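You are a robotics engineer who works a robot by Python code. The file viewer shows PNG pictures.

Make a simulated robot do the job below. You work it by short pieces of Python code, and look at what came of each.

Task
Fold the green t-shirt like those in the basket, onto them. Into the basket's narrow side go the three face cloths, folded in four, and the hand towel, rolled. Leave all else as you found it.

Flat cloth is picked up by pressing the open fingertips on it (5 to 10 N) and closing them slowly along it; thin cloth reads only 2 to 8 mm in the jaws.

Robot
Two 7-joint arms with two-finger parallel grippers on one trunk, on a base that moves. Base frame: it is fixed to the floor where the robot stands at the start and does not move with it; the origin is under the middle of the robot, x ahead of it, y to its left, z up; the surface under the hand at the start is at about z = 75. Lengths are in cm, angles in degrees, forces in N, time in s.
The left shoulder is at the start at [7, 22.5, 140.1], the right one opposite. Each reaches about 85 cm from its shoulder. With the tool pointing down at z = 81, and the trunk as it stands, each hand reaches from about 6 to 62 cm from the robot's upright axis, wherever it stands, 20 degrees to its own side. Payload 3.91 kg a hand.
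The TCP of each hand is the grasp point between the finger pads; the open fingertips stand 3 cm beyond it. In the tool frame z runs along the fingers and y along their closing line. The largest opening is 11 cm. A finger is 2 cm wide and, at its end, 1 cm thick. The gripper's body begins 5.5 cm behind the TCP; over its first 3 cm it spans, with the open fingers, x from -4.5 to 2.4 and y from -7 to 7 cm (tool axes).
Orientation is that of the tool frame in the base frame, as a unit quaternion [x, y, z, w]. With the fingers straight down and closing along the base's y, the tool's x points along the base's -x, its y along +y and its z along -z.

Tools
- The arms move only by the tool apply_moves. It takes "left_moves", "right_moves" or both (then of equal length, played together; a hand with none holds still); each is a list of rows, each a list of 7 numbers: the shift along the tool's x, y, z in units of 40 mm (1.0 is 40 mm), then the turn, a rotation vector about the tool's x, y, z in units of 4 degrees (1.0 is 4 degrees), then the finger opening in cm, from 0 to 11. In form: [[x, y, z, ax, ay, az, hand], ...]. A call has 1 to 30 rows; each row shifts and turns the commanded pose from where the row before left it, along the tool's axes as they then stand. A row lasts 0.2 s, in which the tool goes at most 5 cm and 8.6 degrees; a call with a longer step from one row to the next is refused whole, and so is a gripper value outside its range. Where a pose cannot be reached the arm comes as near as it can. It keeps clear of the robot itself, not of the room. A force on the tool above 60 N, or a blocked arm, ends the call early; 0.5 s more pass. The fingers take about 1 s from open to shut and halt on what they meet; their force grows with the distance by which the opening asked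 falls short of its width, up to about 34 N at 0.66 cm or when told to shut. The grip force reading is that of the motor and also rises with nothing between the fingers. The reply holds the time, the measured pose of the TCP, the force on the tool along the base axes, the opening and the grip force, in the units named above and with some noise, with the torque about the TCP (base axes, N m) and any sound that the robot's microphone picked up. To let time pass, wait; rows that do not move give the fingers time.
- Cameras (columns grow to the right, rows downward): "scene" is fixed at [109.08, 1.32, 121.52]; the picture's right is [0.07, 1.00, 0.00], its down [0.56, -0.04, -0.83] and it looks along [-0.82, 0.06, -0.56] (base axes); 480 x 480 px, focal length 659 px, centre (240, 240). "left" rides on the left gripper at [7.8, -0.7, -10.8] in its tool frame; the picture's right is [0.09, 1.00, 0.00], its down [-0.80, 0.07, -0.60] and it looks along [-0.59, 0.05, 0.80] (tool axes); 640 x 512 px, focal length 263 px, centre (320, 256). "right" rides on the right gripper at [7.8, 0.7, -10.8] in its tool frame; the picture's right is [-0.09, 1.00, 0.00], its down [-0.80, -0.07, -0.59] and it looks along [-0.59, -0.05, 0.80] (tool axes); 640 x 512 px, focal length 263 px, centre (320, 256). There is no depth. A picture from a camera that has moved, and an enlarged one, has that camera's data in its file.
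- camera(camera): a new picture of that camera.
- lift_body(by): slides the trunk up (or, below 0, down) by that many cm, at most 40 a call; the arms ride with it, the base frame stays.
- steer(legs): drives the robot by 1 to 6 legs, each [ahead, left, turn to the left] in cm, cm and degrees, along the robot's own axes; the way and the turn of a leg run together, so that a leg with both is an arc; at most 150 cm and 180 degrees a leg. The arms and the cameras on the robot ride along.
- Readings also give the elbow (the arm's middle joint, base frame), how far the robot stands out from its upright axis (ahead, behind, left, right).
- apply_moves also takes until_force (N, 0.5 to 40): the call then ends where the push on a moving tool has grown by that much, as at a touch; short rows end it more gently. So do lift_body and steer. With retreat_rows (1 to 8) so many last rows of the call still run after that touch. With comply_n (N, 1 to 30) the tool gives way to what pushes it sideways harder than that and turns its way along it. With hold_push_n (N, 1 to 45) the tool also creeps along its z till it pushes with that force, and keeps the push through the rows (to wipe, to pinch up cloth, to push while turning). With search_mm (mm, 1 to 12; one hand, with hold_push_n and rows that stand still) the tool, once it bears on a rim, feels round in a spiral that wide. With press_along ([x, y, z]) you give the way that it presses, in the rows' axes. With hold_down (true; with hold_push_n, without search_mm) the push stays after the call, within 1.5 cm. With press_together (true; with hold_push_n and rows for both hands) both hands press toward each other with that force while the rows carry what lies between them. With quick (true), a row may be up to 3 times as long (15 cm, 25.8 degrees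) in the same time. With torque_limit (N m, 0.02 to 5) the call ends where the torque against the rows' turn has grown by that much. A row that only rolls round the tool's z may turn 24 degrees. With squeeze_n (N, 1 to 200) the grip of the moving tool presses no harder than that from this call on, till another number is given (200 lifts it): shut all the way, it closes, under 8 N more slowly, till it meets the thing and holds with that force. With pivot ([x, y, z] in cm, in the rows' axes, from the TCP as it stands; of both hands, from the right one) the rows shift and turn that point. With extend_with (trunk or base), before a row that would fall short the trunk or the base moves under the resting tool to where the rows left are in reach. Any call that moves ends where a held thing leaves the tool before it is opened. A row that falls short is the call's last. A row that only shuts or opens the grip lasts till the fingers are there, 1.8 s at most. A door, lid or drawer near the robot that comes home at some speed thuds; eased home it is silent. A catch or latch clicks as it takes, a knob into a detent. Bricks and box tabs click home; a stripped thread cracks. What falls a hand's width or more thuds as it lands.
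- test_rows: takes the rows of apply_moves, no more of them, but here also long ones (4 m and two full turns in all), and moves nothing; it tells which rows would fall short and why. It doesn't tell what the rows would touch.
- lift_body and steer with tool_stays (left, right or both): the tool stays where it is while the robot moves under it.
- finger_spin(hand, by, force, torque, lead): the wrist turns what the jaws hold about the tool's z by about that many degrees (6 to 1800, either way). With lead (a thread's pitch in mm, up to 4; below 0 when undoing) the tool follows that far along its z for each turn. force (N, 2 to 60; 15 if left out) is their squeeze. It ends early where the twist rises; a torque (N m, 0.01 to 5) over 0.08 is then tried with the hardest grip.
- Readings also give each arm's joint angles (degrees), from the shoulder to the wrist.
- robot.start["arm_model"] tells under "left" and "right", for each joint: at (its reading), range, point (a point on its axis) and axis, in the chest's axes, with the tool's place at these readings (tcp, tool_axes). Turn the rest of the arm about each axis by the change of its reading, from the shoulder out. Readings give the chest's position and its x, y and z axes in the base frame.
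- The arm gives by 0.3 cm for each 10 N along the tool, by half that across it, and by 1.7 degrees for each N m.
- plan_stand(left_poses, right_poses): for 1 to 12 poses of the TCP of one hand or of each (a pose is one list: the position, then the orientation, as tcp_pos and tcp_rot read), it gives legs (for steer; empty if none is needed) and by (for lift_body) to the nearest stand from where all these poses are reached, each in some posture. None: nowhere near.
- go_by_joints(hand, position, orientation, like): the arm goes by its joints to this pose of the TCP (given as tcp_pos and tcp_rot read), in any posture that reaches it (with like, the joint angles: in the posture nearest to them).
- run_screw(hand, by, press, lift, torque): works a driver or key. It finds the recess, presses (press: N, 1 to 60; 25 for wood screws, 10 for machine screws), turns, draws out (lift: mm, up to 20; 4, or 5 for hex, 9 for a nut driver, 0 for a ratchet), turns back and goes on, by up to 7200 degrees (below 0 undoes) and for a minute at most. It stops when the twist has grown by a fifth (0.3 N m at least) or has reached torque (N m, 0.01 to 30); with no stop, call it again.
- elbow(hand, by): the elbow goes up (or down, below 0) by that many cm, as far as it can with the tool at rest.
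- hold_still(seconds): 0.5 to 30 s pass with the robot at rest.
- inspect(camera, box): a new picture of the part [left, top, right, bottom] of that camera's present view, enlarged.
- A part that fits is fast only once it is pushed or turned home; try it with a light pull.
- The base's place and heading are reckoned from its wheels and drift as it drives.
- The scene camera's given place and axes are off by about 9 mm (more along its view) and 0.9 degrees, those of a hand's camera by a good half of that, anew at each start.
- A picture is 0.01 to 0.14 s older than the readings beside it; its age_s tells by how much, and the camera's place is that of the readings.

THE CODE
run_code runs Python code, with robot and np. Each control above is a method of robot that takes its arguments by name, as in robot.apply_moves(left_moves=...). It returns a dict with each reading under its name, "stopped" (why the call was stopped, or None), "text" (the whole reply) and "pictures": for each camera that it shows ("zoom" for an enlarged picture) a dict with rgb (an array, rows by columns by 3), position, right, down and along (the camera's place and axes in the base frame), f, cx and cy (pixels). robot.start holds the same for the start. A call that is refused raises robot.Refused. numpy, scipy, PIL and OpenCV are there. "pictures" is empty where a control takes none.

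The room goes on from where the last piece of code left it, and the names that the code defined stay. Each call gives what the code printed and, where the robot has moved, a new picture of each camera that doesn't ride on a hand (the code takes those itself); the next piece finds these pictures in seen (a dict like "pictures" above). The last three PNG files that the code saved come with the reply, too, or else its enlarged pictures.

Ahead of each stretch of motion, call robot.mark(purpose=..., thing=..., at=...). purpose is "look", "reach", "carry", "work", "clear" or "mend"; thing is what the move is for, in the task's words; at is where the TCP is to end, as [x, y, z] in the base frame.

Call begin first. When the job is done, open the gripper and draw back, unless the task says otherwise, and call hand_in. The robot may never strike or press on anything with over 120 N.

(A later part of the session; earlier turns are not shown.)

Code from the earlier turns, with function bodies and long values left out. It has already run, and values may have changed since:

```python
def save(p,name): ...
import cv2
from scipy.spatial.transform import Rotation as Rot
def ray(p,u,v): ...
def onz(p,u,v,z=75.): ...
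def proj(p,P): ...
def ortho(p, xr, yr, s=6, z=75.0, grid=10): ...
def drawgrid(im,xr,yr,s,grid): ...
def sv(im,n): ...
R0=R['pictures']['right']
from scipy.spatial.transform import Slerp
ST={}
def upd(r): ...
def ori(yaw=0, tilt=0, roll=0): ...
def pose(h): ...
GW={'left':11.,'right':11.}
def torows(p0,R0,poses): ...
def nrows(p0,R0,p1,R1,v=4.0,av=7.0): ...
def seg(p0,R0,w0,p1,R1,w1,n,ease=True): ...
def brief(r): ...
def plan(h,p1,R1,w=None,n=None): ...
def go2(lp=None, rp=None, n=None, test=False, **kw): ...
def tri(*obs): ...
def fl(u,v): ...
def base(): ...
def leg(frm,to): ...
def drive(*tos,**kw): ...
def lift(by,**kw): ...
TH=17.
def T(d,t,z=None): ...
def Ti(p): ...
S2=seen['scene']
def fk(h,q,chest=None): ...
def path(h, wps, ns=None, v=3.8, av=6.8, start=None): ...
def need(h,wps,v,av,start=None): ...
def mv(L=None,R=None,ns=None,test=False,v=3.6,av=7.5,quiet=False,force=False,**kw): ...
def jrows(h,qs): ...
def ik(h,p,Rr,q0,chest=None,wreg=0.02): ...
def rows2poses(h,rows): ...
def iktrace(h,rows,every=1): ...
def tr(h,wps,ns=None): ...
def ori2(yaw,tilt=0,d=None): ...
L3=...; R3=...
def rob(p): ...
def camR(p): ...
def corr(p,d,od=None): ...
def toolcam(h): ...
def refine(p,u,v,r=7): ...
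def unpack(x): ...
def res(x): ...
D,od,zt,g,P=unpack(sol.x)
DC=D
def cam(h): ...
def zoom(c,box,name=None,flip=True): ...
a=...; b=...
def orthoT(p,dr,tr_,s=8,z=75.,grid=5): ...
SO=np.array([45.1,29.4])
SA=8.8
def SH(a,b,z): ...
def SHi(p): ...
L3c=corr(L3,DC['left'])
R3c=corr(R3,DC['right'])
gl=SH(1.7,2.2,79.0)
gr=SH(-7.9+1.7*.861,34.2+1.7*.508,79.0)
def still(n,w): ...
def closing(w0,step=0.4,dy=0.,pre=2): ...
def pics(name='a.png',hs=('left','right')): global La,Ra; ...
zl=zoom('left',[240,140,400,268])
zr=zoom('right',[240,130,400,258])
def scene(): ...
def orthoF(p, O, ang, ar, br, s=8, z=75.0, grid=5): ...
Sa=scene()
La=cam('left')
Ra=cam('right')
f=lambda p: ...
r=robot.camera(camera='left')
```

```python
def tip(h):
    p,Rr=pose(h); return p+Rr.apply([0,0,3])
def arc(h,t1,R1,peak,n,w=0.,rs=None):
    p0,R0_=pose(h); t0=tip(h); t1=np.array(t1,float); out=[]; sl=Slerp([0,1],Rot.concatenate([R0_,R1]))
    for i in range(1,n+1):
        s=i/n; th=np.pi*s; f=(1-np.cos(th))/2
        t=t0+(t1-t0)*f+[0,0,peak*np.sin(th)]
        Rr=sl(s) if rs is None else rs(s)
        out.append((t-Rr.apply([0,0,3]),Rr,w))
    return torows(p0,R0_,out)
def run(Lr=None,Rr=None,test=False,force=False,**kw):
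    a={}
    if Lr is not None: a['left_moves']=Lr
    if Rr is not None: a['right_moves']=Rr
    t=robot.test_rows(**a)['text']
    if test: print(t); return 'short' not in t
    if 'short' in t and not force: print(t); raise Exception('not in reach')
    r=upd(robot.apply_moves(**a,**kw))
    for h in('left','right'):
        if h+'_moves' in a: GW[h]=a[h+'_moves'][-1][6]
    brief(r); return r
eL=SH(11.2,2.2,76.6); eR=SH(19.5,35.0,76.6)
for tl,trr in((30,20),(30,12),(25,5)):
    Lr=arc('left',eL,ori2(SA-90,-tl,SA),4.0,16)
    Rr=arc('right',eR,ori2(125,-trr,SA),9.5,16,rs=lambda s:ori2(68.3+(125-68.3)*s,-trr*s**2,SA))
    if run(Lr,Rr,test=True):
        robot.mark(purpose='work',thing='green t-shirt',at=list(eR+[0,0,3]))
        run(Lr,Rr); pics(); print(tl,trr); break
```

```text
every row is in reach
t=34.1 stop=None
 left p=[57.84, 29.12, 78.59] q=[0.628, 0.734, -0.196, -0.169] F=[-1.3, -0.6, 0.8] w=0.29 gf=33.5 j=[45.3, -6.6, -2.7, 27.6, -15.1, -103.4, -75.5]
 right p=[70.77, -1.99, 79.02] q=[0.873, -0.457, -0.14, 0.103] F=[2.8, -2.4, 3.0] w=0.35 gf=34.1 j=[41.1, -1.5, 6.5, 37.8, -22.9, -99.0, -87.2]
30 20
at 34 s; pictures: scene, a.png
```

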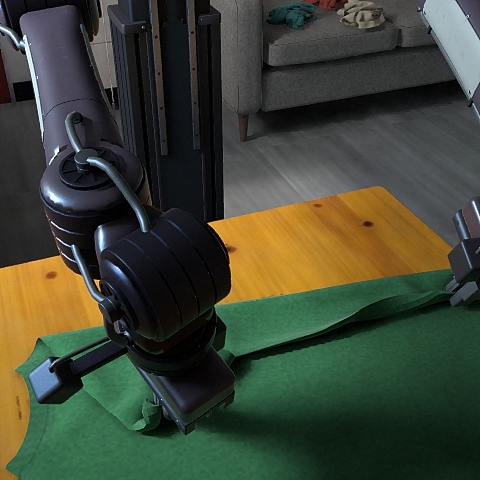

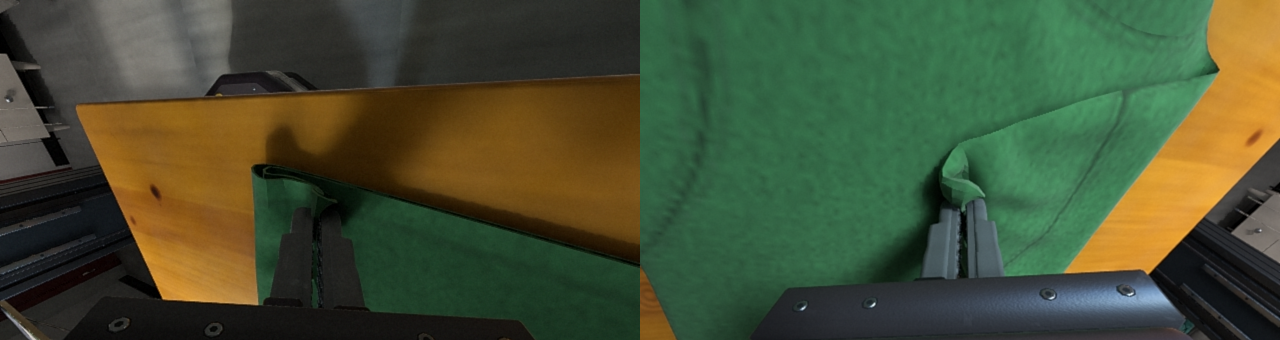

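```python
Sa=scene()
f=lambda p:orthoF(p,SO,SA,(-4,40),(-56,6),9,75.5)
sv(np.hstack([f(Sa),f(Ra)]),'a.png'); zl=zoom('left',[230,140,390,268]); zr=zoom('right',[240,110,400,238]); sv(np.hstack([zl['rgb'],zr['rgb']]),'b.png')
print([SHi(onz(La,*uv,75.6)) for uv in((252,168),(257,300))])
```

```text
[array([6.21, 0.27]), array([ 5.94, 11.65])]
at 34 s; pictures: a.png, b.png
```

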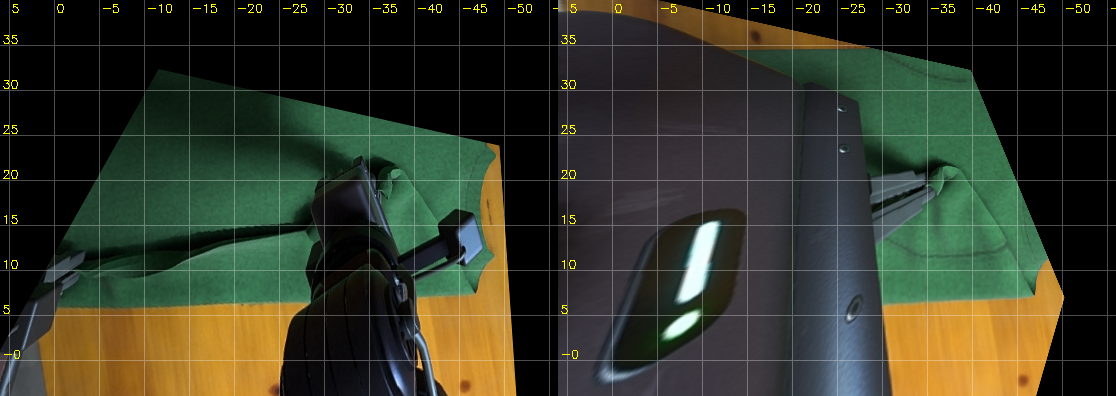

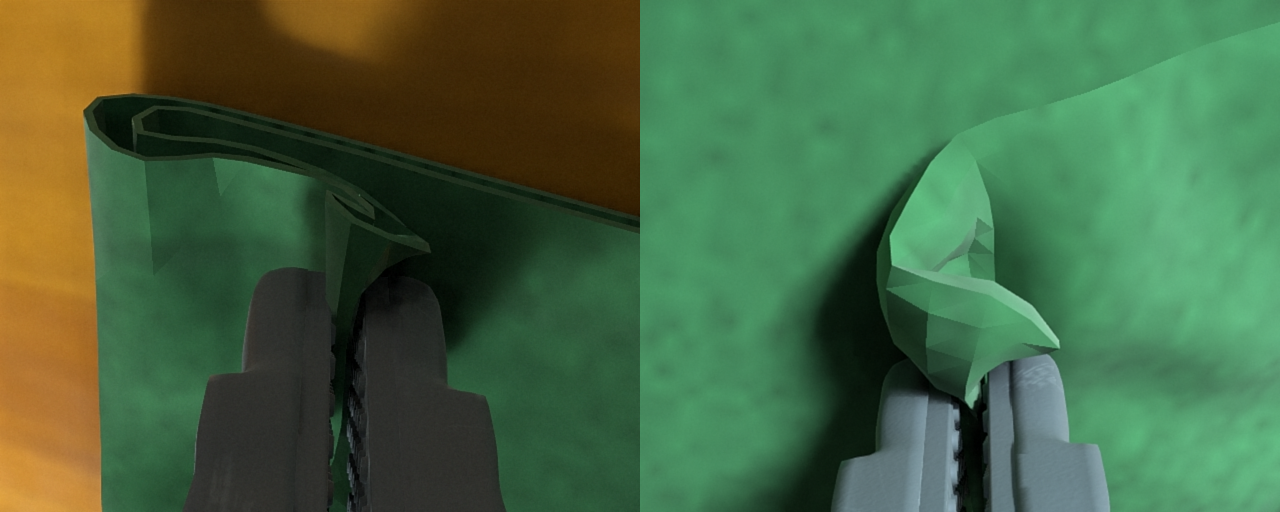

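```python
av=np.array([np.cos(np.radians(SA)),np.sin(np.radians(SA)),0]); up=np.array([0,0,1.])
pl,Rl=pose('left');pr,Rr_=pose('right')
robot.mark(purpose='clear',thing='green t-shirt',at=list(pl+av*7+up*8))
mv([(pl+av*1.6+up*.1,Rl,0)],[(pr+up*.1,Rr_,0)],ns=[2],quiet=True)
pl,Rl=pose('left');pr,Rr_=pose('right')
a=torows(pl,Rl,[(pl+up*.5,Rl,2.2)]*3+[(pl+av*1.2+up*.7,Rl,2.2),(pl+av*2.4+up*1.0,Rl,2.2),(pl+av*3.6+up*1.6,Rl,2.2),(pl+av*4.5+up*3,Rl,2.2),(pl+av*4.5+up*5.5,Rl,2.2)])
b=torows(pr,Rr_,[(pr+up*.4,Rr_,2.2)]*3+[(pr+av*1.2+up*.6,Rr_,2.2),(pr+av*2.4+up*.9,Rr_,2.2),(pr+av*3.4+up*1.6,Rr_,2.2),(pr+av*4+up*3,Rr_,2.2),(pr+av*4+up*5.5,Rr_,2.2)])
run(a,b); pics()
```

```text
[2] left hand would fall short: row 2 (row 2: the arm is stretched; short by 0.4 cm and 0.0 degrees; the last pose is in reach with the trunk moved by -5.0 cm; with extend_with the robot looks for a place from which the rows are in reach)
Traceback (most recent call last):
  File "code26", line 5, in <module>
    mv([(pl+av*1.6+up*.1,Rl,0)],[(pr+up*.1,Rr_,0)],ns=[2],quiet=True)
    ~~^^^^^^^^^^^^^^^^^^^^^^^^^^^^^^^^^^^^^^^^^^^^^^^^^^^^^^^^^^^^^^^
  File "code11", line 40, in mv
    if not test: raise Exception('not in reach')
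                 ^^^^^^^^^^^^^^^^^^^^^^^^^^^^^^^
Exception: not in reach
at 34 s; pictures: scene
```

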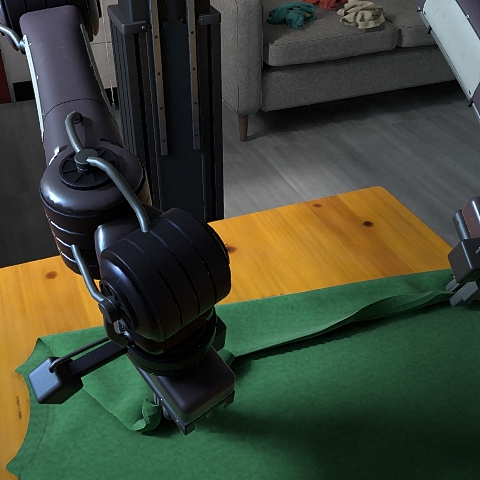

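```python
def tiprows(h,lst):
    p0,R0_=pose(h); return torows(p0,R0_,[(np.array(t,float)-Rr.apply([0,0,3]),Rr,w) for t,Rr,w in lst])
tl_,tr_=tip('left'),tip('right'); print(tl_,tr_)
oL=lambda t:ori2(SA-90,-t,SA); oR=lambda t:ori2(125,-t,SA)
a=tiprows('left',[(tl_+av*.8+up*.1,oL(27),0),(tl_+av*1.6+up*.2,oL(24),0),(tl_+av*1.6+up*.6,oL(24),2.2),(tl_+av*1.6+up*.6,oL(24),2.2),(tl_+av*1.6+up*.6,oL(24),2.2),(tl_+av*2.8+up*.7,oL(19),2.2),(tl_+av*4+up*.9,oL(14),2.2),(tl_+av*5.2+up*1.4,oL(9),2.2),(tl_+av*6+up*3,oL(4),2.2),(tl_+av*6.3+up*5.5,oL(0),2.2),(tl_+av*6.3+up*8,oL(0),2.2)])
b=tiprows('right',[(tr_+up*.1,oR(19),0),(tr_+up*.1,oR(18),0),(tr_+up*.5,oR(17),2.2),(tr_+up*.5,oR(17),2.2),(tr_+up*.5,oR(17),2.2),(tr_+av*1.2+up*.6,oR(14),2.2),(tr_+av*2.4+up*.9,oR(11),2.2),(tr_+av*3.6+up*1.4,oR(7),2.2),(tr_+av*4.5+up*3,oR(3),2.2),(tr_+av*4.8+up*5.5,oR(0),2.2),(tr_+av*4.8+up*8,oR(0),2.2)])
run(a,b); pics()
```

```text
[56.36 28.89 75.99] [69.76 -2.15 76.2 ]
t=37.6 stop=None
 left p=[62.63, 29.86, 87.01] q=[0.653, 0.758, -0.002, -0.004] F=[-1.8, 0.5, -2.1] w=2.18 gf=0.1 j=[29.2, -6.1, -2.9, 70.2, -22.4, -100.8, -71.2]
 right p=[74.47, -1.43, 87.12] q=[0.888, -0.46, -0.002, 0.002] F=[1.8, -1.6, -1.0] w=2.16 gf=0.1 j=[32.8, -2.2, 5.0, 65.9, -28.1, -99.6, -83.1]
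at 38 s; pictures: scene, a.png
```

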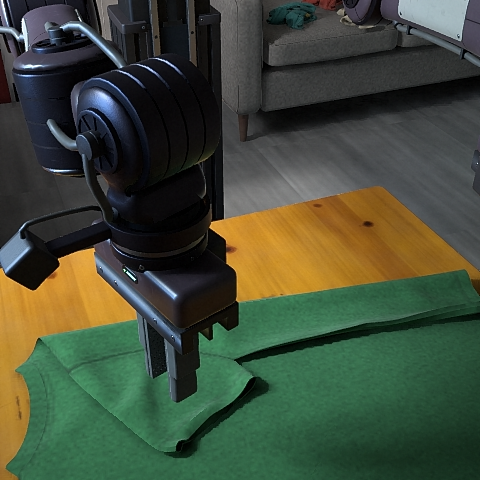

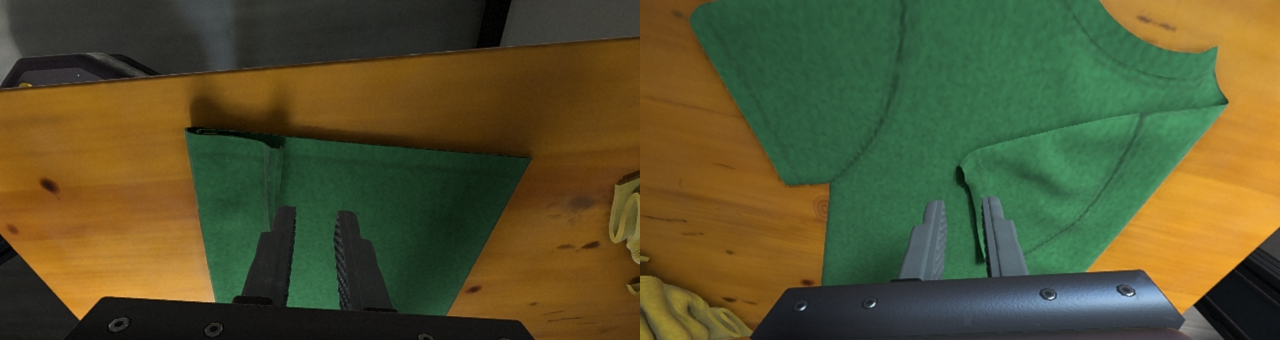

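```python
Sa=scene()
sv(np.hstack([orthoF(La,SO,SA,(0,50),(-28,6),12,75.4),orthoF(Ra,SO,SA,(0,50),(-54,-20),12,75.4)]),'a.png')
print('far hem',SHi(onz(La,530,158,75.3)),SHi(onz(La,452,310,75.3)),'near fold',SHi(onz(La,185,130,75.6)),SHi(onz(La,211,295,75.6)))
print('cuff',[SHi(onz(Ra,*uv,75.3)) for uv in((50,14),(145,185),(190,183),(183,282),(575,47),(588,103),(460,0))])
im=R0['rgb'].copy(); R0c=corr(R0,DC['right'],od)
for uv in((262,145),(430,72)):
    f0=onz(R0c,*uv,0); print(Ti(f0))
    for z in(0,10,20,30,40,50): cv2.circle(im,tuple(int(x) for x in proj(R0c,f0+[0,0,z])[0]),2,(255,0,0),-1)
sv(cv2.resize(im[:260,150:],None,fx=2,fy=2),'b.png')
```

```text
far hem [34.4  -0.48] [34.99 17.41] near fold [ 7.24 -0.2 ] [ 6.52 17.11]
cuff [array([44.51, 37.44]), array([38.8 , 27.25]), array([34.98, 29.  ]), array([34.61, 15.9 ]), array([11.43, 48.9 ]), array([ 7.47, 46.91]), array([20.26, 47.86])]
[  9.98 -54.05]
[9.48 7.65]
at 38 s; pictures: a.png, b.png
```

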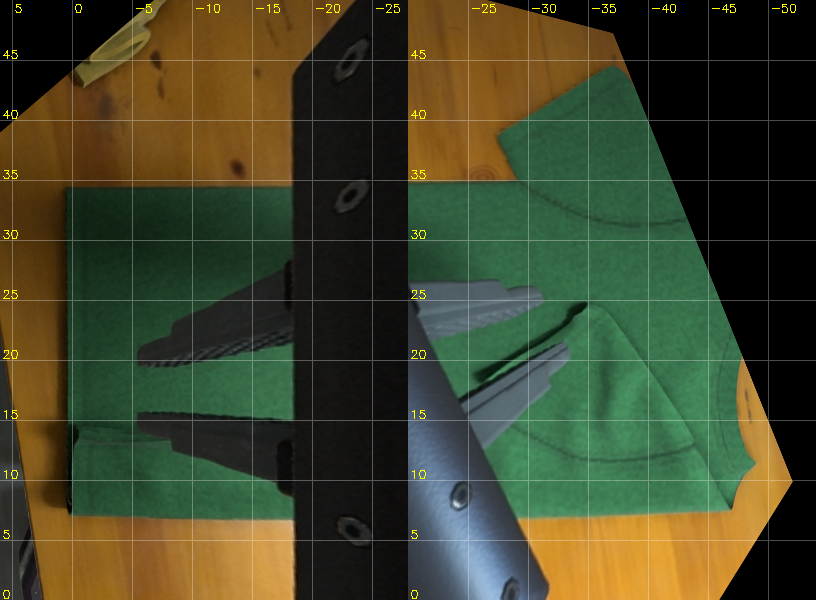

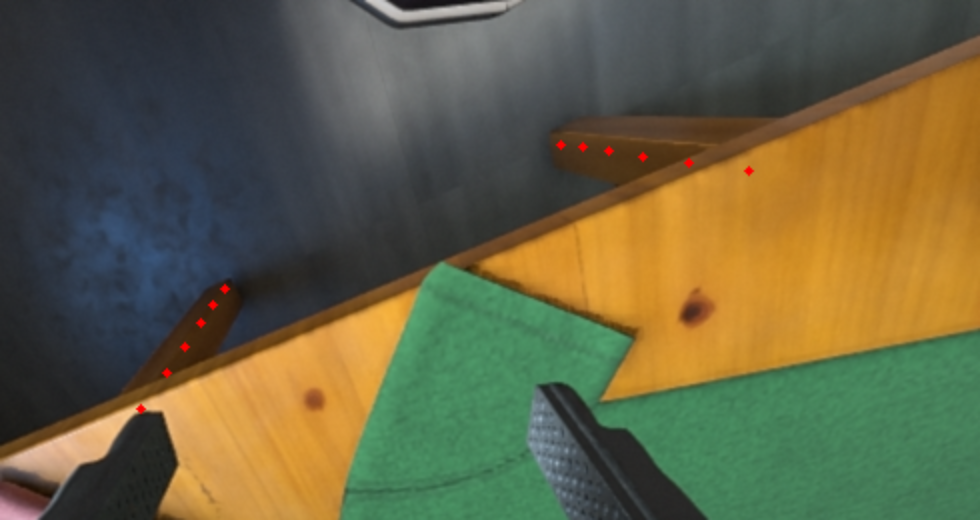

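```python
gl=SH(34.5-1.7,1.8,84.5); gr=SH(44.5-3.3*.508-1.7*.861,37.4-3.3*.861+1.7*.508,84.5)
robot.mark(purpose='reach',thing='green t-shirt',at=[*gl[:2],78.3])
drive([*T(-9.5,-18.5),TH])
ok=mv([(gl,ori(SA-90),4.0)],[(gr,ori(129.3),4.0)],ns=[5],test=True)
if ok:
    mv([(gl,ori(SA-90),4.0)],[(gr,ori(129.3),4.0)],ns=[5]); 
pics()
sv(np.hstack([orthoF(La,SO,SA,(0,50),(-28,6),12,75.4),orthoF(Ra,SO,SA,(0,50),(-54,-20),12,75.4)]),'b.png')
```

```text
t=39.9 stop=None
 left p=[82.69, 19.74, 87.01] q=[0.656, 0.755, -0.002, -0.004] F=[-1.6, -1.2, 0.4] w=2.18 gf=0.0 j=[29.2, -6.1, -2.9, 70.3, -22.5, -100.9, -71.2]
 right p=[94.29, -11.69, 87.15] q=[0.886, -0.464, -0.002, 0.002] F=[1.0, -2.2, 0.7] w=2.16 gf=0.1 j=[32.8, -2.2, 5.0, 66.0, -28.2, -99.7, -83.1]
 base [30.43, -10.03, 17.0] out [67.0, 26.0, 28.0, 30.0]
[5] every row is in reach
t=42.0 stop=None
 left p=[77.76, 32.76, 84.48] q=[0.653, 0.758, -0.003, -0.001] F=[-1.7, -0.3, 0.0] w=4.03 gf=0.1 j=[26.4, 1.4, 11.7, 71.1, -28.7, -98.2, -81.2]
 right p=[91.35, 0.72, 84.51] q=[0.903, -0.429, 0.003, 0.0] F=[0.3, 0.3, -1.4] w=4.05 gf=0.0 j=[37.9, -7.9, -9.7, 53.0, -23.6, -91.2, -76.2]
at 42 s; pictures: scene, a.png, b.png
```

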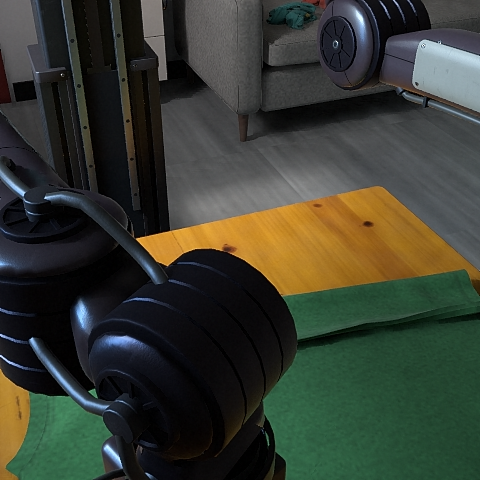

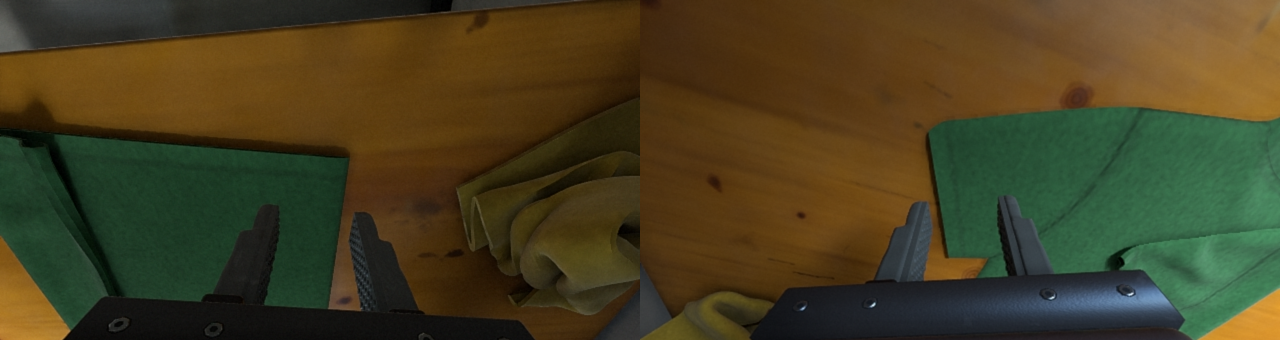

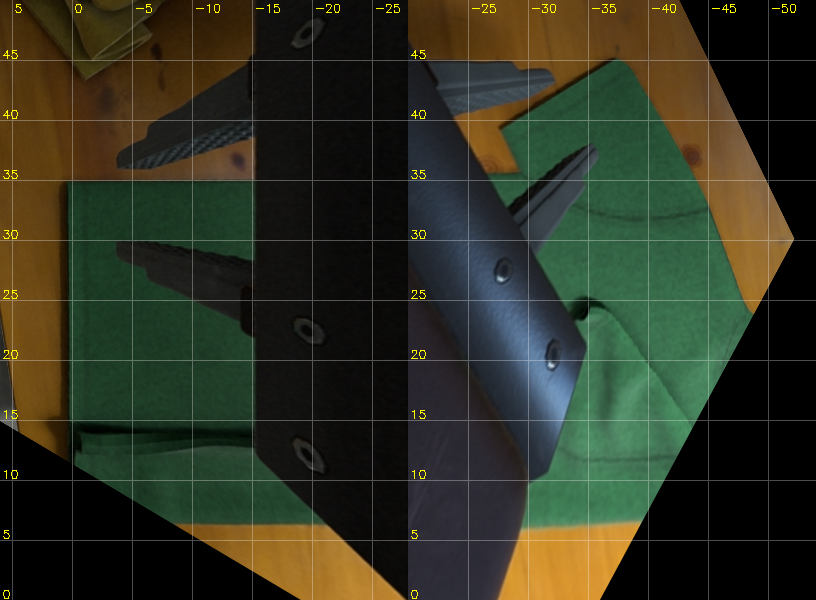

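```python
def closing(w0,dy=0.,pre=3,step=0.3):
    ws=list(np.arange(w0-step,1.25,-step)); n=len(ws); k=dy/w0
    rows=still(pre,w0); prev=w0
    for w in ws: rows.append([0,k*(prev-w)/4+1e-3,0,0,0,0,float(w)]); prev=w
    rows+=[[0,k*prev/8,0,0,0,0,0.]]*2
    return rows+still(3,0.)
gl=SH(35.0-1.7,2.0,78.6); gr=SH(43.5-1.7*.861,34.4+1.7*.508,78.6)
lift(-4)
mv([(gl,ori(SA-90),4.0)],[(gr,ori(129.3),4.0)],ns=[3])
# tool y of the left hand points to +a (outer), of the right hand to -a (inner)
print(pose('left')[1].apply([0,1,0]),pose('right')[1].apply([0,1,0]))
r=run(still(5,4.),still(5,4.),hold_push_n=7); pics()
```

```text
t=43.1 stop=None
 left p=[77.74, 32.74, 80.54] q=[0.651, 0.759, -0.001, 0.001] F=[-1.7, 0.8, 0.3] w=4.03 gf=0.1 j=[26.3, 1.4, 11.9, 71.2, -28.5, -98.1, -81.0]
 right p=[91.27, 0.73, 80.57] q=[0.903, -0.429, 0.003, 0.0] F=[0.4, 1.7, 1.4] w=4.05 gf=0.1 j=[37.7, -8.0, -9.8, 53.2, -22.8, -91.3, -76.9]
 chest [31.04, -9.7, 123.07] [44.8, 19.1, 97.1] [61.4, -19.4, 100.8]
t=44.8 stop=None
 left p=[78.38, 32.45, 78.52] q=[0.651, 0.759, -0.001, 0.001] F=[-2.9, 1.9, 0.9] w=4.03 gf=0.0 j=[26.9, 2.5, 9.6, 67.0, -27.7, -94.2, -80.2]
 right p=[92.07, 0.99, 78.56] q=[0.903, -0.429, -0.004, -0.001] F=[1.2, -0.1, 1.4] w=4.05 gf=0.0 j=[40.6, -7.7, -10.4, 45.7, -21.7, -86.5, -77.8]
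[ 0.99  0.15 -0.  ] [-0.78 -0.63  0.  ]
t=45.9 stop=None
 left p=[78.39, 32.44, 78.21] q=[0.651, 0.759, -0.001, 0.001] F=[-0.5, 0.6, 5.6] w=4.02 gf=0.1 j=[27.2, 2.8, 9.2, 65.9, -27.5, -93.5, -80.0]
 right p=[92.11, 0.96, 78.23] q=[0.903, -0.429, -0.003, 0.0] F=[0.4, -0.4, 6.6] w=4.05 gf=0.2 j=[41.3, -7.7, -10.7, 44.0, -21.4, -85.5, -77.9]
at 46 s; pictures: scene, a.png
```

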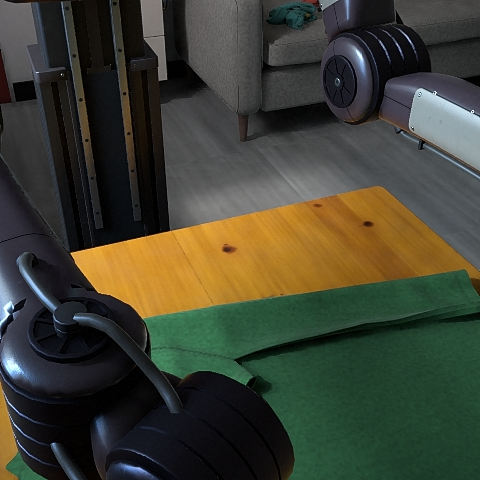

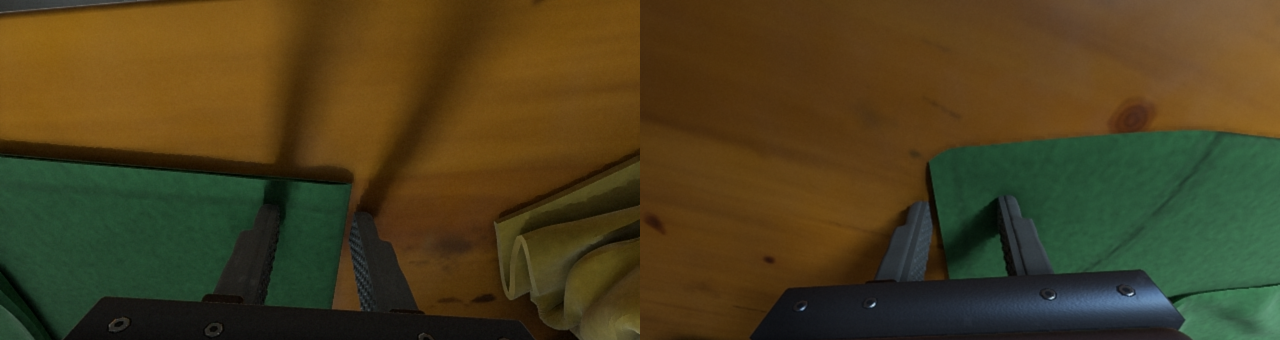

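```python
robot.mark(purpose='work',thing='green t-shirt',at=list(SH(31.6,2,78.2)))
r=run(closing(4.,-1.7,pre=1),closing(4.,1.7,pre=1),hold_push_n=8)
zl=zoom('left',[240,140,400,268]); zr=zoom('right',[240,130,400,258]); sv(np.hstack([zl['rgb'],zr['rgb']]),'a.png')
print(SHi(tip('left')),SHi(tip('right')))
```

```text
t=49.2 stop=None
 left p=[76.93, 32.19, 78.22] q=[0.651, 0.759, 0.004, 0.0] F=[0.8, 1.0, 6.4] w=0.38 gf=6.3 j=[23.8, 2.2, 10.1, 70.9, -28.5, -94.5, -79.8]
 right p=[90.88, -0.1, 78.24] q=[0.904, -0.427, -0.002, -0.001] F=[4.3, -0.1, 7.9] w=0.43 gf=10.9 j=[36.7, -6.9, -10.1, 51.3, -23.3, -88.2, -77.0]
[31.9  2.1] [40.72 36.14]
at 50 s; pictures: scene, a.png
```

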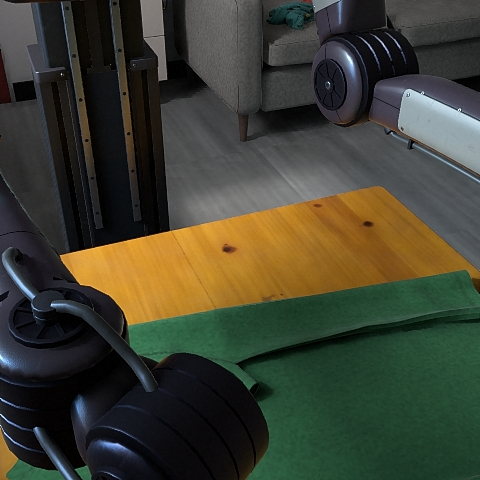

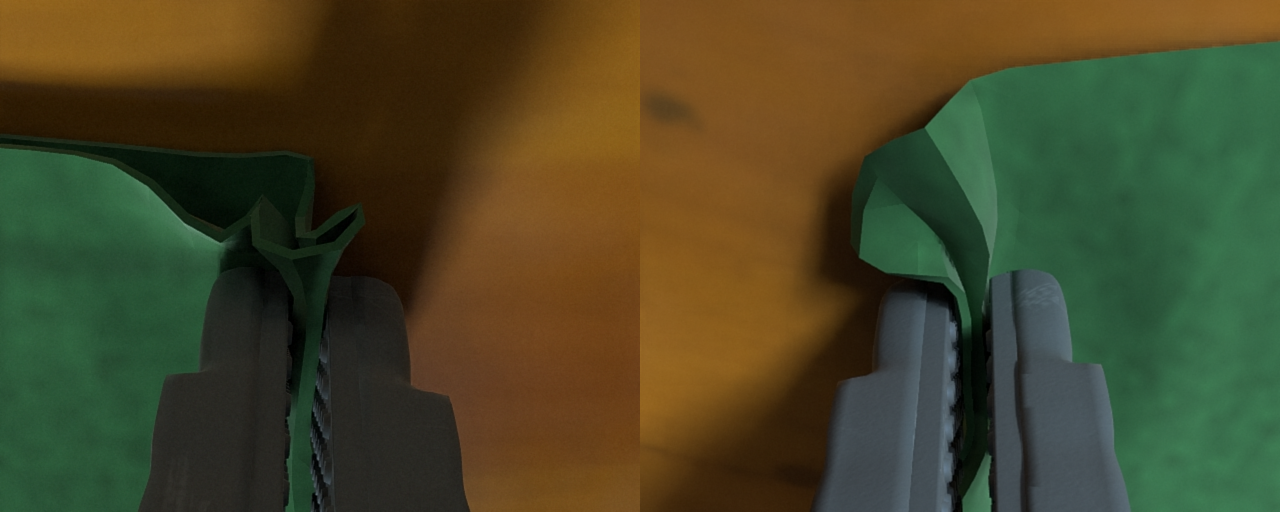

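```python
eL=SH(23.2,2.1,77.0); eR=SH(14.6,36.1,77.8)
Lr=still(2,0.)+arc('left',eL,ori2(SA-90,35,SA),3.6,16)
Rr=still(2,0.)+arc('right',eR,ori2(70,35,SA),9.5,16,rs=lambda s:ori2(129.3+(70-129.3)*s,35*s,SA))
robot.mark(purpose='work',thing='green t-shirt',at=list(eR+[0,0,3]))
run(Lr,Rr); pics(); Sa=scene()
sv(np.hstack([orthoF(La,SO,SA,(0,40),(-28,6),12,75.8),orthoF(Ra,SO,SA,(0,40),(-54,-20),12,75.8)]),'b.png')
```

```text
t=56.0 stop=None
 left p=[66.49, 30.56, 79.11] q=[0.621, 0.726, 0.224, 0.195] F=[-0.9, 3.3, 0.1] w=0.36 gf=6.1 j=[-13.1, -8.0, 23.9, 110.4, -35.9, -60.6, -86.9]
 right p=[63.23, -4.37, 79.97] q=[-0.549, 0.782, -0.132, 0.266] F=[0.8, 1.9, -0.5] w=0.41 gf=9.5 j=[83.2, -6.6, -131.5, 113.1, -81.7, -47.8, 168.4]
at 57 s; pictures: scene, a.png, b.png
```

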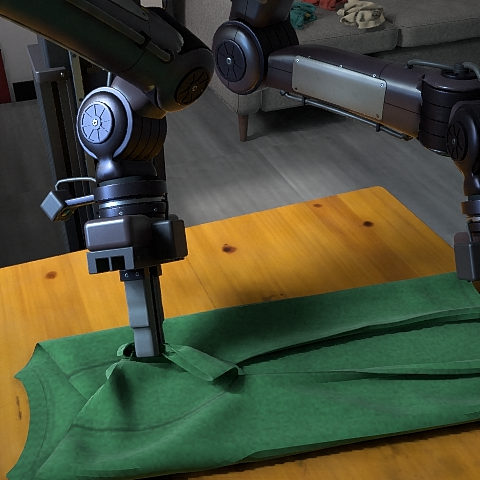

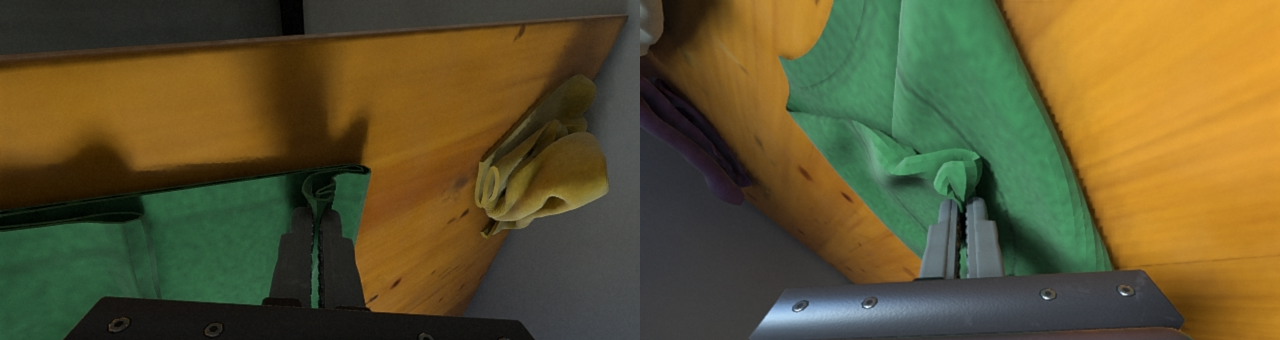

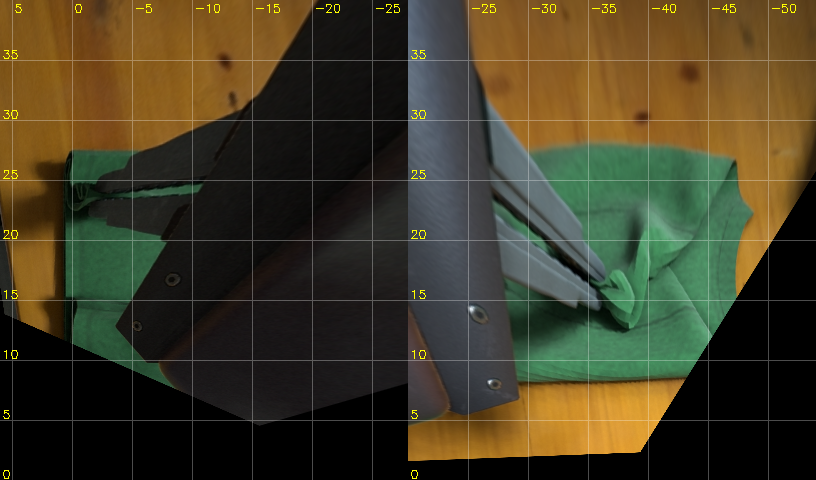

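```python
sv(orthoF(Sa,SO,SA,(0,36),(-54,4),16,75.6),'a.png'); zoom('scene',[0,310,260,480],'b.png'); print(ST['right_elbow'],ST['chest position'])
```

```text
[70.4, -16.2, 118.3] [30.87, -9.73, 123.08]
at 60 s; pictures: a.png, b.png
```

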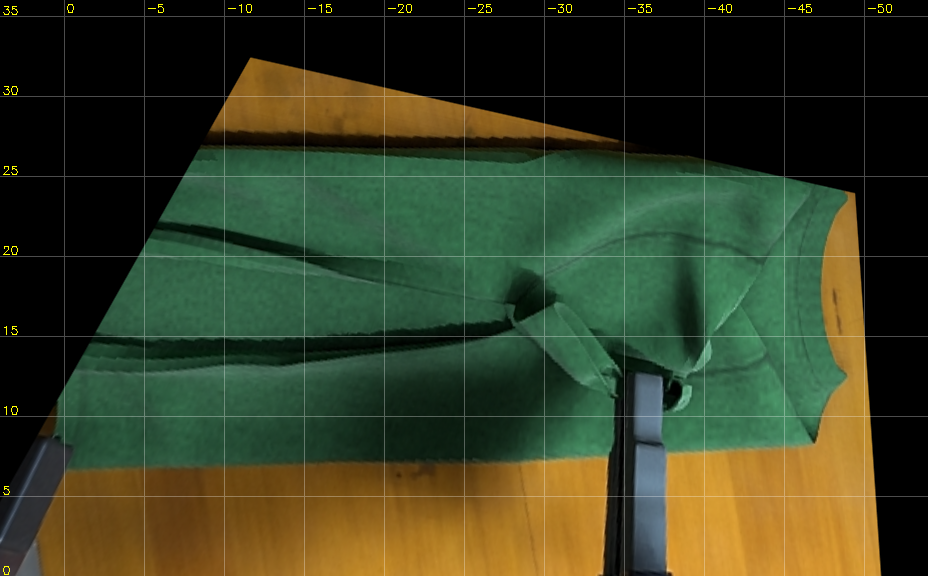

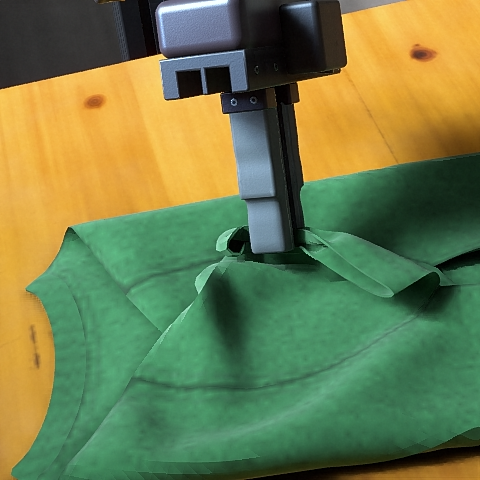

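```python
tl_,tr_=tip('left'),tip('right'); print(tl_,tr_)
oL=lambda t:ori2(SA-90,t,SA); oR=lambda t,y=70:ori2(y,t,SA)
prof=[(.4,.1,0),(.4,.6,2.4),(.4,.6,2.4),(.4,.6,2.4),(1.6,.7,2.4),(2.8,.8,2.4),(4,1.0,2.4),(5.2,1.6,2.4),(6,3.5,2.4),(6.3,6.5,2.4),(6.3,10,2.4)]
a=tiprows('left',[(tl_-av*d+up*z,oL(35-2*max(0,i-3)),w) for i,(d,z,w) in enumerate(prof)])
b=tiprows('right',[(tr_-av*d*.8+up*z,oR(35-3*max(0,i-3),70),w) for i,(d,z,w) in enumerate(prof)])
print('wall',[Ti(onz(R0c,*uv,0)) for uv in((10,88),(128,222))])
robot.mark(purpose='clear',thing='green t-shirt',at=list(tr_-av*5+up*13))
run(a,b); pics(); print(ST['right_elbow'])
```

```text
[68.17 30.81 76.64] [64.91 -4.11 77.5 ]
wall [array([ -36.59, -124.87]), array([  17.75, -127.39])]
t=65.9 stop=None
 left p=[60.86, 29.65, 89.35] q=[0.639, 0.747, 0.139, 0.119] F=[-0.8, 2.0, -0.6] w=2.37 gf=0.1 j=[13.6, 74.9, -27.1, 127.1, -68.5, -30.3, 25.6]
 right p=[59.07, -4.96, 90.26] q=[-0.568, 0.814, -0.056, 0.111] F=[1.6, 1.4, 0.5] w=2.41 gf=0.1 j=[104.0, 5.1, -116.1, 131.6, -71.8, -16.1, 160.9]
[72.2, -21.7, 129.6]
at 66 s; pictures: scene, a.png
```

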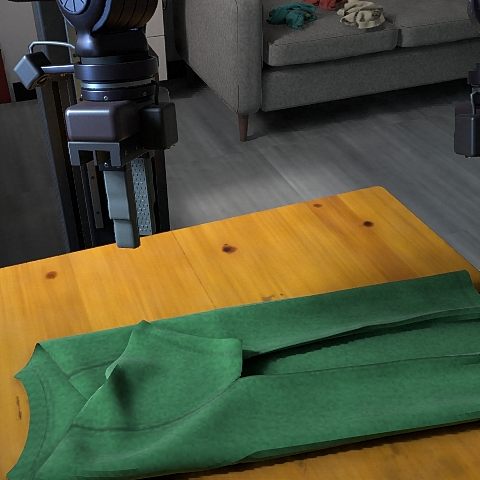

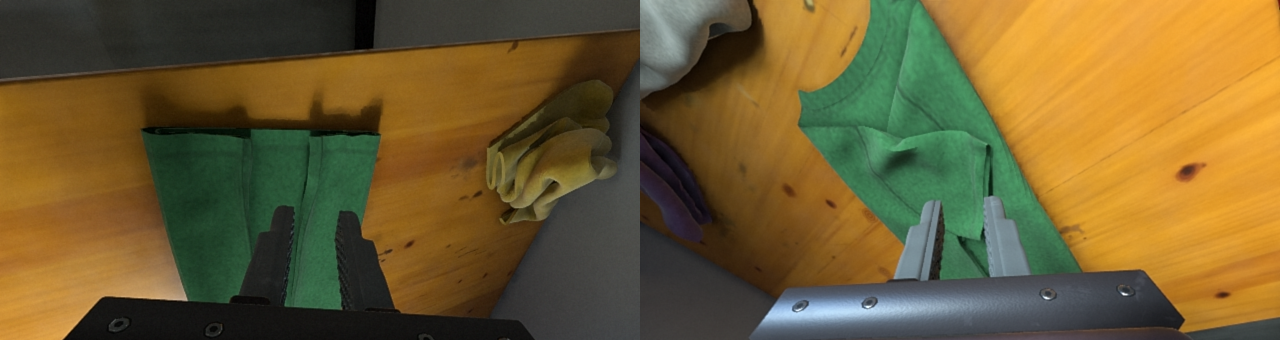

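```python
print([SHi(onz(La,*uv,75.6)) for uv in((141,128),(381,133),(250,132),(311,133),(188,298),(352,300))])
robot.mark(purpose='reach',thing='green t-shirt',at=list(SH(10.3,1.7,78.5)))
drive([*T(-21,-9),47]); lift(5)
hl=(SH(10.3,2.5,85),ori2(SA,18,SA),4.5); hr=(SH(24.3,2.5,86),ori2(SA+180,-8,SA),4.5)
for h,t,q in(('left',hl,[20,0,0,90,0,-80,0]),('right',hr,[40,0,0,60,0,-95,-130])):
    print(h,ik(h,t[0],t[1],np.array(q,float)))
mv([hl],[hr],test=True)
```

```text
[array([ 7.65, -0.37]), array([27.32, -0.36]), array([15.05, -0.24]), array([20.21, -0.25]), array([ 7.59, 16.21]), array([28.53, 22.61])]
t=68.2 stop=None
 left p=[22.61, 45.3, 89.38] q=[0.42, 0.889, 0.166, 0.079] F=[-1.8, 1.2, -2.1] w=2.37 gf=0.0 j=[13.5, 75.2, -27.0, 127.2, -68.3, -30.1, 25.5]
 right p=[38.73, 14.56, 90.33] q=[0.762, -0.635, 0.025, -0.121] F=[-0.9, 1.7, 0.9] w=2.41 gf=0.0 j=[104.0, 5.2, -116.1, 131.7, -71.8, -16.1, 160.9]
 base [16.37, -3.96, 47.5] out [44.0, 26.0, 59.0, 31.0]
t=69.5 stop=None
 left p=[22.7, 45.31, 94.32] q=[0.42, 0.889, 0.166, 0.078] F=[-1.6, 0.9, 0.4] w=2.37 gf=0.0 j=[13.8, 75.2, -27.3, 127.2, -68.3, -30.1, 25.7]
 right p=[38.8, 14.57, 95.26] q=[0.762, -0.635, 0.025, -0.121] F=[1.5, 0.9, 0.3] w=2.41 gf=0.0 j=[104.0, 5.2, -116.0, 131.7, -71.9, -16.1, 160.9]
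 chest [16.87, -3.73, 128.08] [-13.7, 38.4, 120.2] [58.6, 6.7, 134.5]
left (array([ 13.67,  -9.73, -30.35,  81.48,  -5.12, -80.29,  -1.91]), np.float64(0.019240393940123977), np.float64(0.04239741487686229))
right (array([  39.35,   -6.17,    1.62,   51.36,   -3.63,  -96.72, -134.81]), np.float64(0.013596998228800157), np.float64(0.022246606733832074))
[12] every row is in reach
at 69 s; pictures: scene
```

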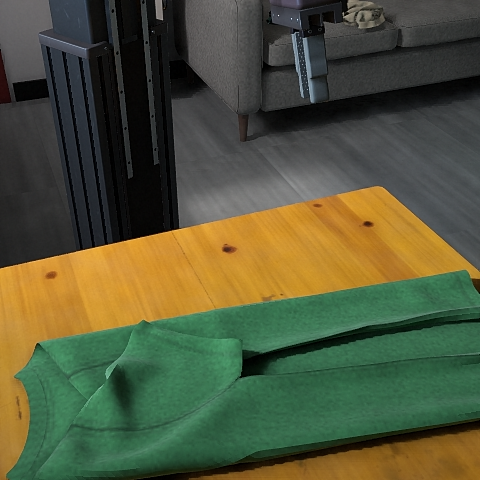

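```python
mv([hl],[hr]); pics(); print(ST['left_elbow'],ST['right_elbow'])
sv(np.hstack([orthoF(La,SO,SA,(0,35),(-20,8),16,75.7),orthoF(Ra,SO,SA,(0,35),(-20,8),16,75.7)]),'b.png')
```

```text
t=73.5 stop=None
 left p=[55.6, 28.46, 85.04] q=[-0.076, 0.985, 0.012, 0.154] F=[-1.4, 0.2, 0.5] w=4.35 gf=0.0 j=[53.6, 9.5, -73.1, 73.8, -65.2, -41.0, 95.1]
 right p=[69.55, 30.68, 86.13] q=[0.995, 0.075, -0.071, 0.003] F=[2.5, 0.2, 1.3] w=4.61 gf=0.1 j=[85.1, 5.6, -130.9, 37.8, -58.8, 35.8, -9.6]
[19.2, 36.2, 110.9] [59.3, 6.7, 124.4]
at 73 s; pictures: scene, a.png, b.png
```

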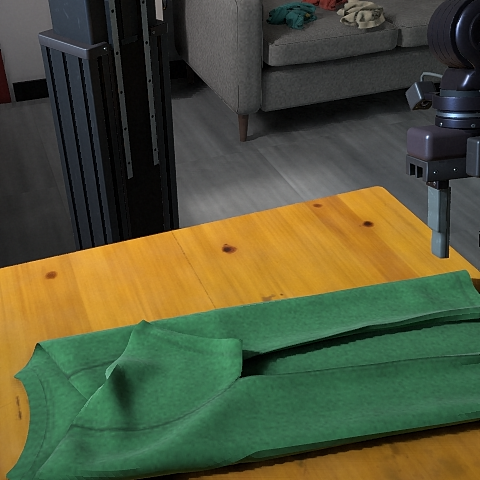

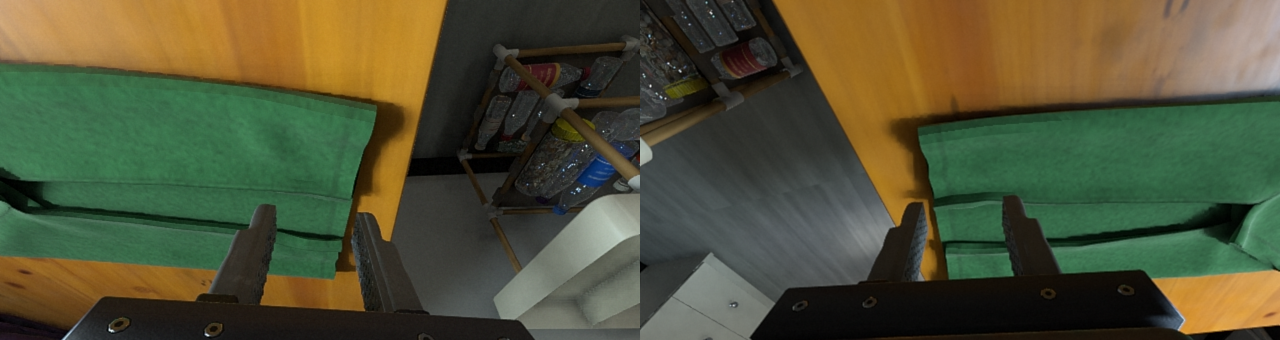

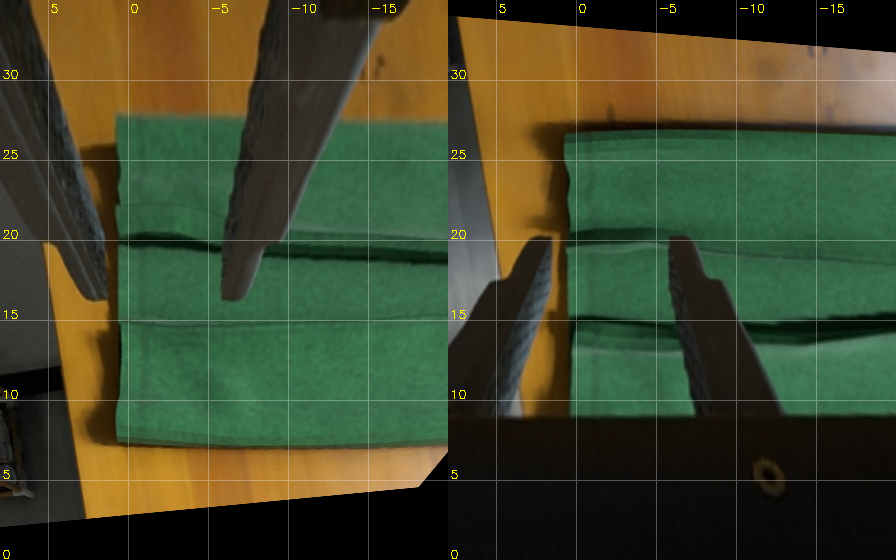

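```python
def lean(Rr,deg,d):
    # fingers lean by deg toward horizontal direction d (base-frame angle)
    ax=np.array([np.sin(np.radians(d)),-np.cos(np.radians(d)),0]); return Rot.from_rotvec(ax*deg,degrees=True)*Rr
def at(t,Rr,w): return (np.array(t,float)-Rr.apply([0,0,3]),Rr,w)
BD=SA-90
OL=lean(ori2(SA,10,SA),4,BD); OR=lean(ori2(SA+180,-4,SA),4,BD)
mv([at(SH(10.2,1.4,76.2),OL,4.6)],[at(SH(24.0,1.4,76.1),OR,4.6)],ns=[4])
r=run(still(7,4.6),still(7,4.6),hold_push_n=7); pics(); print(SHi(tip('left')),SHi(tip('right')),tip('left'),tip('right'))
```

```text
[4] right hand would fall short: row 3, 4 (row 3: joint 3 at its end (1 is at the shoulder); short by 0.6 cm and 1.0 degrees; another posture of the arm reaches the last pose; with extend_with the robot looks for a place from which the rows are in reach)
Traceback (most recent call last):
  File "code37", line 8, in <module>
    mv([at(SH(10.2,1.4,76.2),OL,4.6)],[at(SH(24.0,1.4,76.1),OR,4.6)],ns=[4])
    ~~^^^^^^^^^^^^^^^^^^^^^^^^^^^^^^^^^^^^^^^^^^^^^^^^^^^^^^^^^^^^^^^^^^^^^^
  File "code11", line 40, in mv
    if not test: raise Exception('not in reach')
                 ^^^^^^^^^^^^^^^^^^^^^^^^^^^^^^^
Exception: not in reach
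at 73 s; pictures: scene
```

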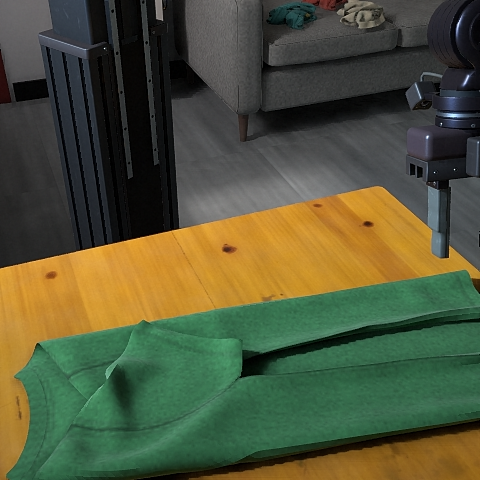

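```python
r=upd(robot.elbow(hand='right',by=-20)); brief(r); print(r['left_elbow'],r['right_elbow'])
mv([at(SH(10.2,1.4,76.2),OL,4.6)],[at(SH(24.0,1.4,76.1),OR,4.6)],ns=[4],test=True)
```

```text
t=75.0 stop=None
 left p=[55.6, 28.46, 85.05] q=[-0.076, 0.985, 0.012, 0.154] F=[-0.5, 0.5, -0.2] w=4.35 gf=0.1 j=[53.6, 9.4, -73.0, 73.8, -65.4, -41.1, 95.2]
 right p=[69.58, 30.78, 86.08] q=[0.995, 0.076, -0.072, 0.003] F=[1.9, 0.1, 1.1] w=4.61 gf=0.0 j=[74.7, -6.9, -117.4, 3.6, -76.4, 30.4, -35.5]
[19.2, 36.2, 110.9] [53.3, 10.2, 119.5]
[4] right hand would fall short: row 3, 4 (row 3: joint 3 at its end (1 is at the shoulder); short by 0.5 cm and 1.0 degrees; another posture of the arm reaches the last pose; with extend_with the robot looks for a place from which the rows are in reach)
at 75 s; pictures: scene
```

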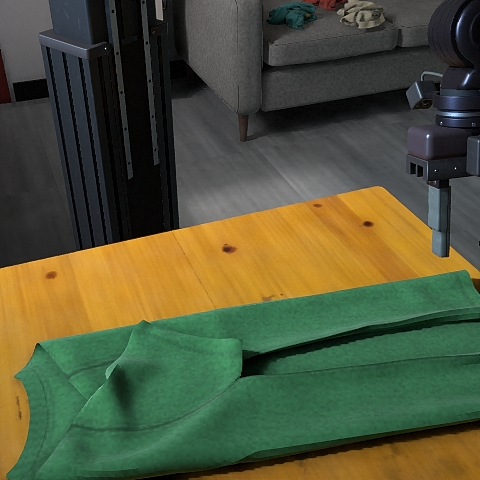

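```python
def gj(h,t,like=None):
    kw={} if like is None else dict(like=[float(x) for x in like])
    r=upd(robot.go_by_joints(hand=h,position=[float(x) for x in t[0]],orientation=[float(x) for x in t[1].as_quat()],**kw)); brief(r); print(r['left_elbow'],r['right_elbow']); return r
t=at(SH(24.3,1.4,83),OR,4.6); q,_,_=ik('right',t[0],t[1],np.array([40,0,0,60,0,-95,-130.])); print(q)
gj('right',t,q)
mv([at(SH(10.2,1.4,76.2),OL,4.6)],[at(SH(24.0,1.4,76.1),OR,4.6)],ns=[4],test=True)
```

```text
[  41.82   -5.6    -5.77   47.6    -2.02  -95.23 -131.21]
t=79.4 stop=None
 left p=[55.6, 28.47, 85.05] q=[-0.076, 0.985, 0.012, 0.154] F=[-1.8, -0.6, -0.8] w=4.35 gf=0.0 j=[53.6, 9.4, -73.0, 73.7, -65.3, -41.0, 95.1]
 right p=[69.57, 32.01, 86.01] q=[0.996, 0.075, -0.032, 0.037] F=[0.8, 1.1, 1.7] w=4.61 gf=0.1 j=[41.5, -5.1, -4.1, 48.4, -11.5, -95.7, -123.2]
[19.2, 36.2, 110.9] [50.4, 3.3, 107.1]
[4] every row is in reach
at 79 s; pictures: scene
```

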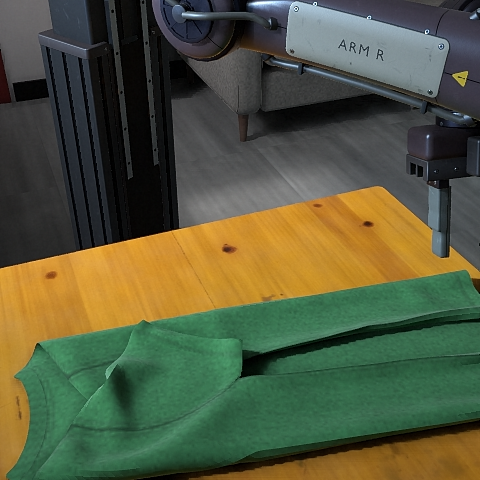

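```python
mv([at(SH(10.2,1.4,76.2),OL,4.6)],[at(SH(24.0,1.4,76.1),OR,4.6)],ns=[4])
r=run(still(7,4.6),still(7,4.6),hold_push_n=7); pics(); print(SHi(tip('left')),SHi(tip('right')),tip('left'),tip('right'))
```

```text
t=81.7 stop=None
 left p=[54.87, 29.69, 79.12] q=[-0.078, 0.992, -0.027, 0.091] F=[-1.7, -0.2, 1.2] w=4.66 gf=0.2 j=[52.7, 4.2, -73.9, 56.4, -63.8, -33.2, 86.4]
 right p=[69.2, 31.93, 79.05] q=[0.996, 0.075, -0.033, 0.038] F=[0.5, 0.6, 1.0] w=4.51 gf=0.1 j=[44.5, -5.5, -6.2, 32.4, -4.4, -82.6, -128.7]
t=83.6 stop=None
 left p=[55.09, 29.56, 78.33] q=[-0.077, 0.993, -0.029, 0.091] F=[-1.5, 1.3, 3.9] w=4.44 gf=0.0 j=[52.5, 3.0, -74.3, 53.7, -62.3, -32.4, 84.6]
 right p=[69.13, 31.89, 78.46] q=[0.996, 0.075, -0.032, 0.036] F=[0.2, -1.1, 6.2] w=4.49 gf=0.1 j=[45.3, -5.6, -6.2, 29.9, -4.4, -80.8, -128.6]
[10.43  1.58] [23.92  1.42] [55.64 29.43 75.38] [68.95 31.66 75.47]
at 84 s; pictures: scene, a.png
```

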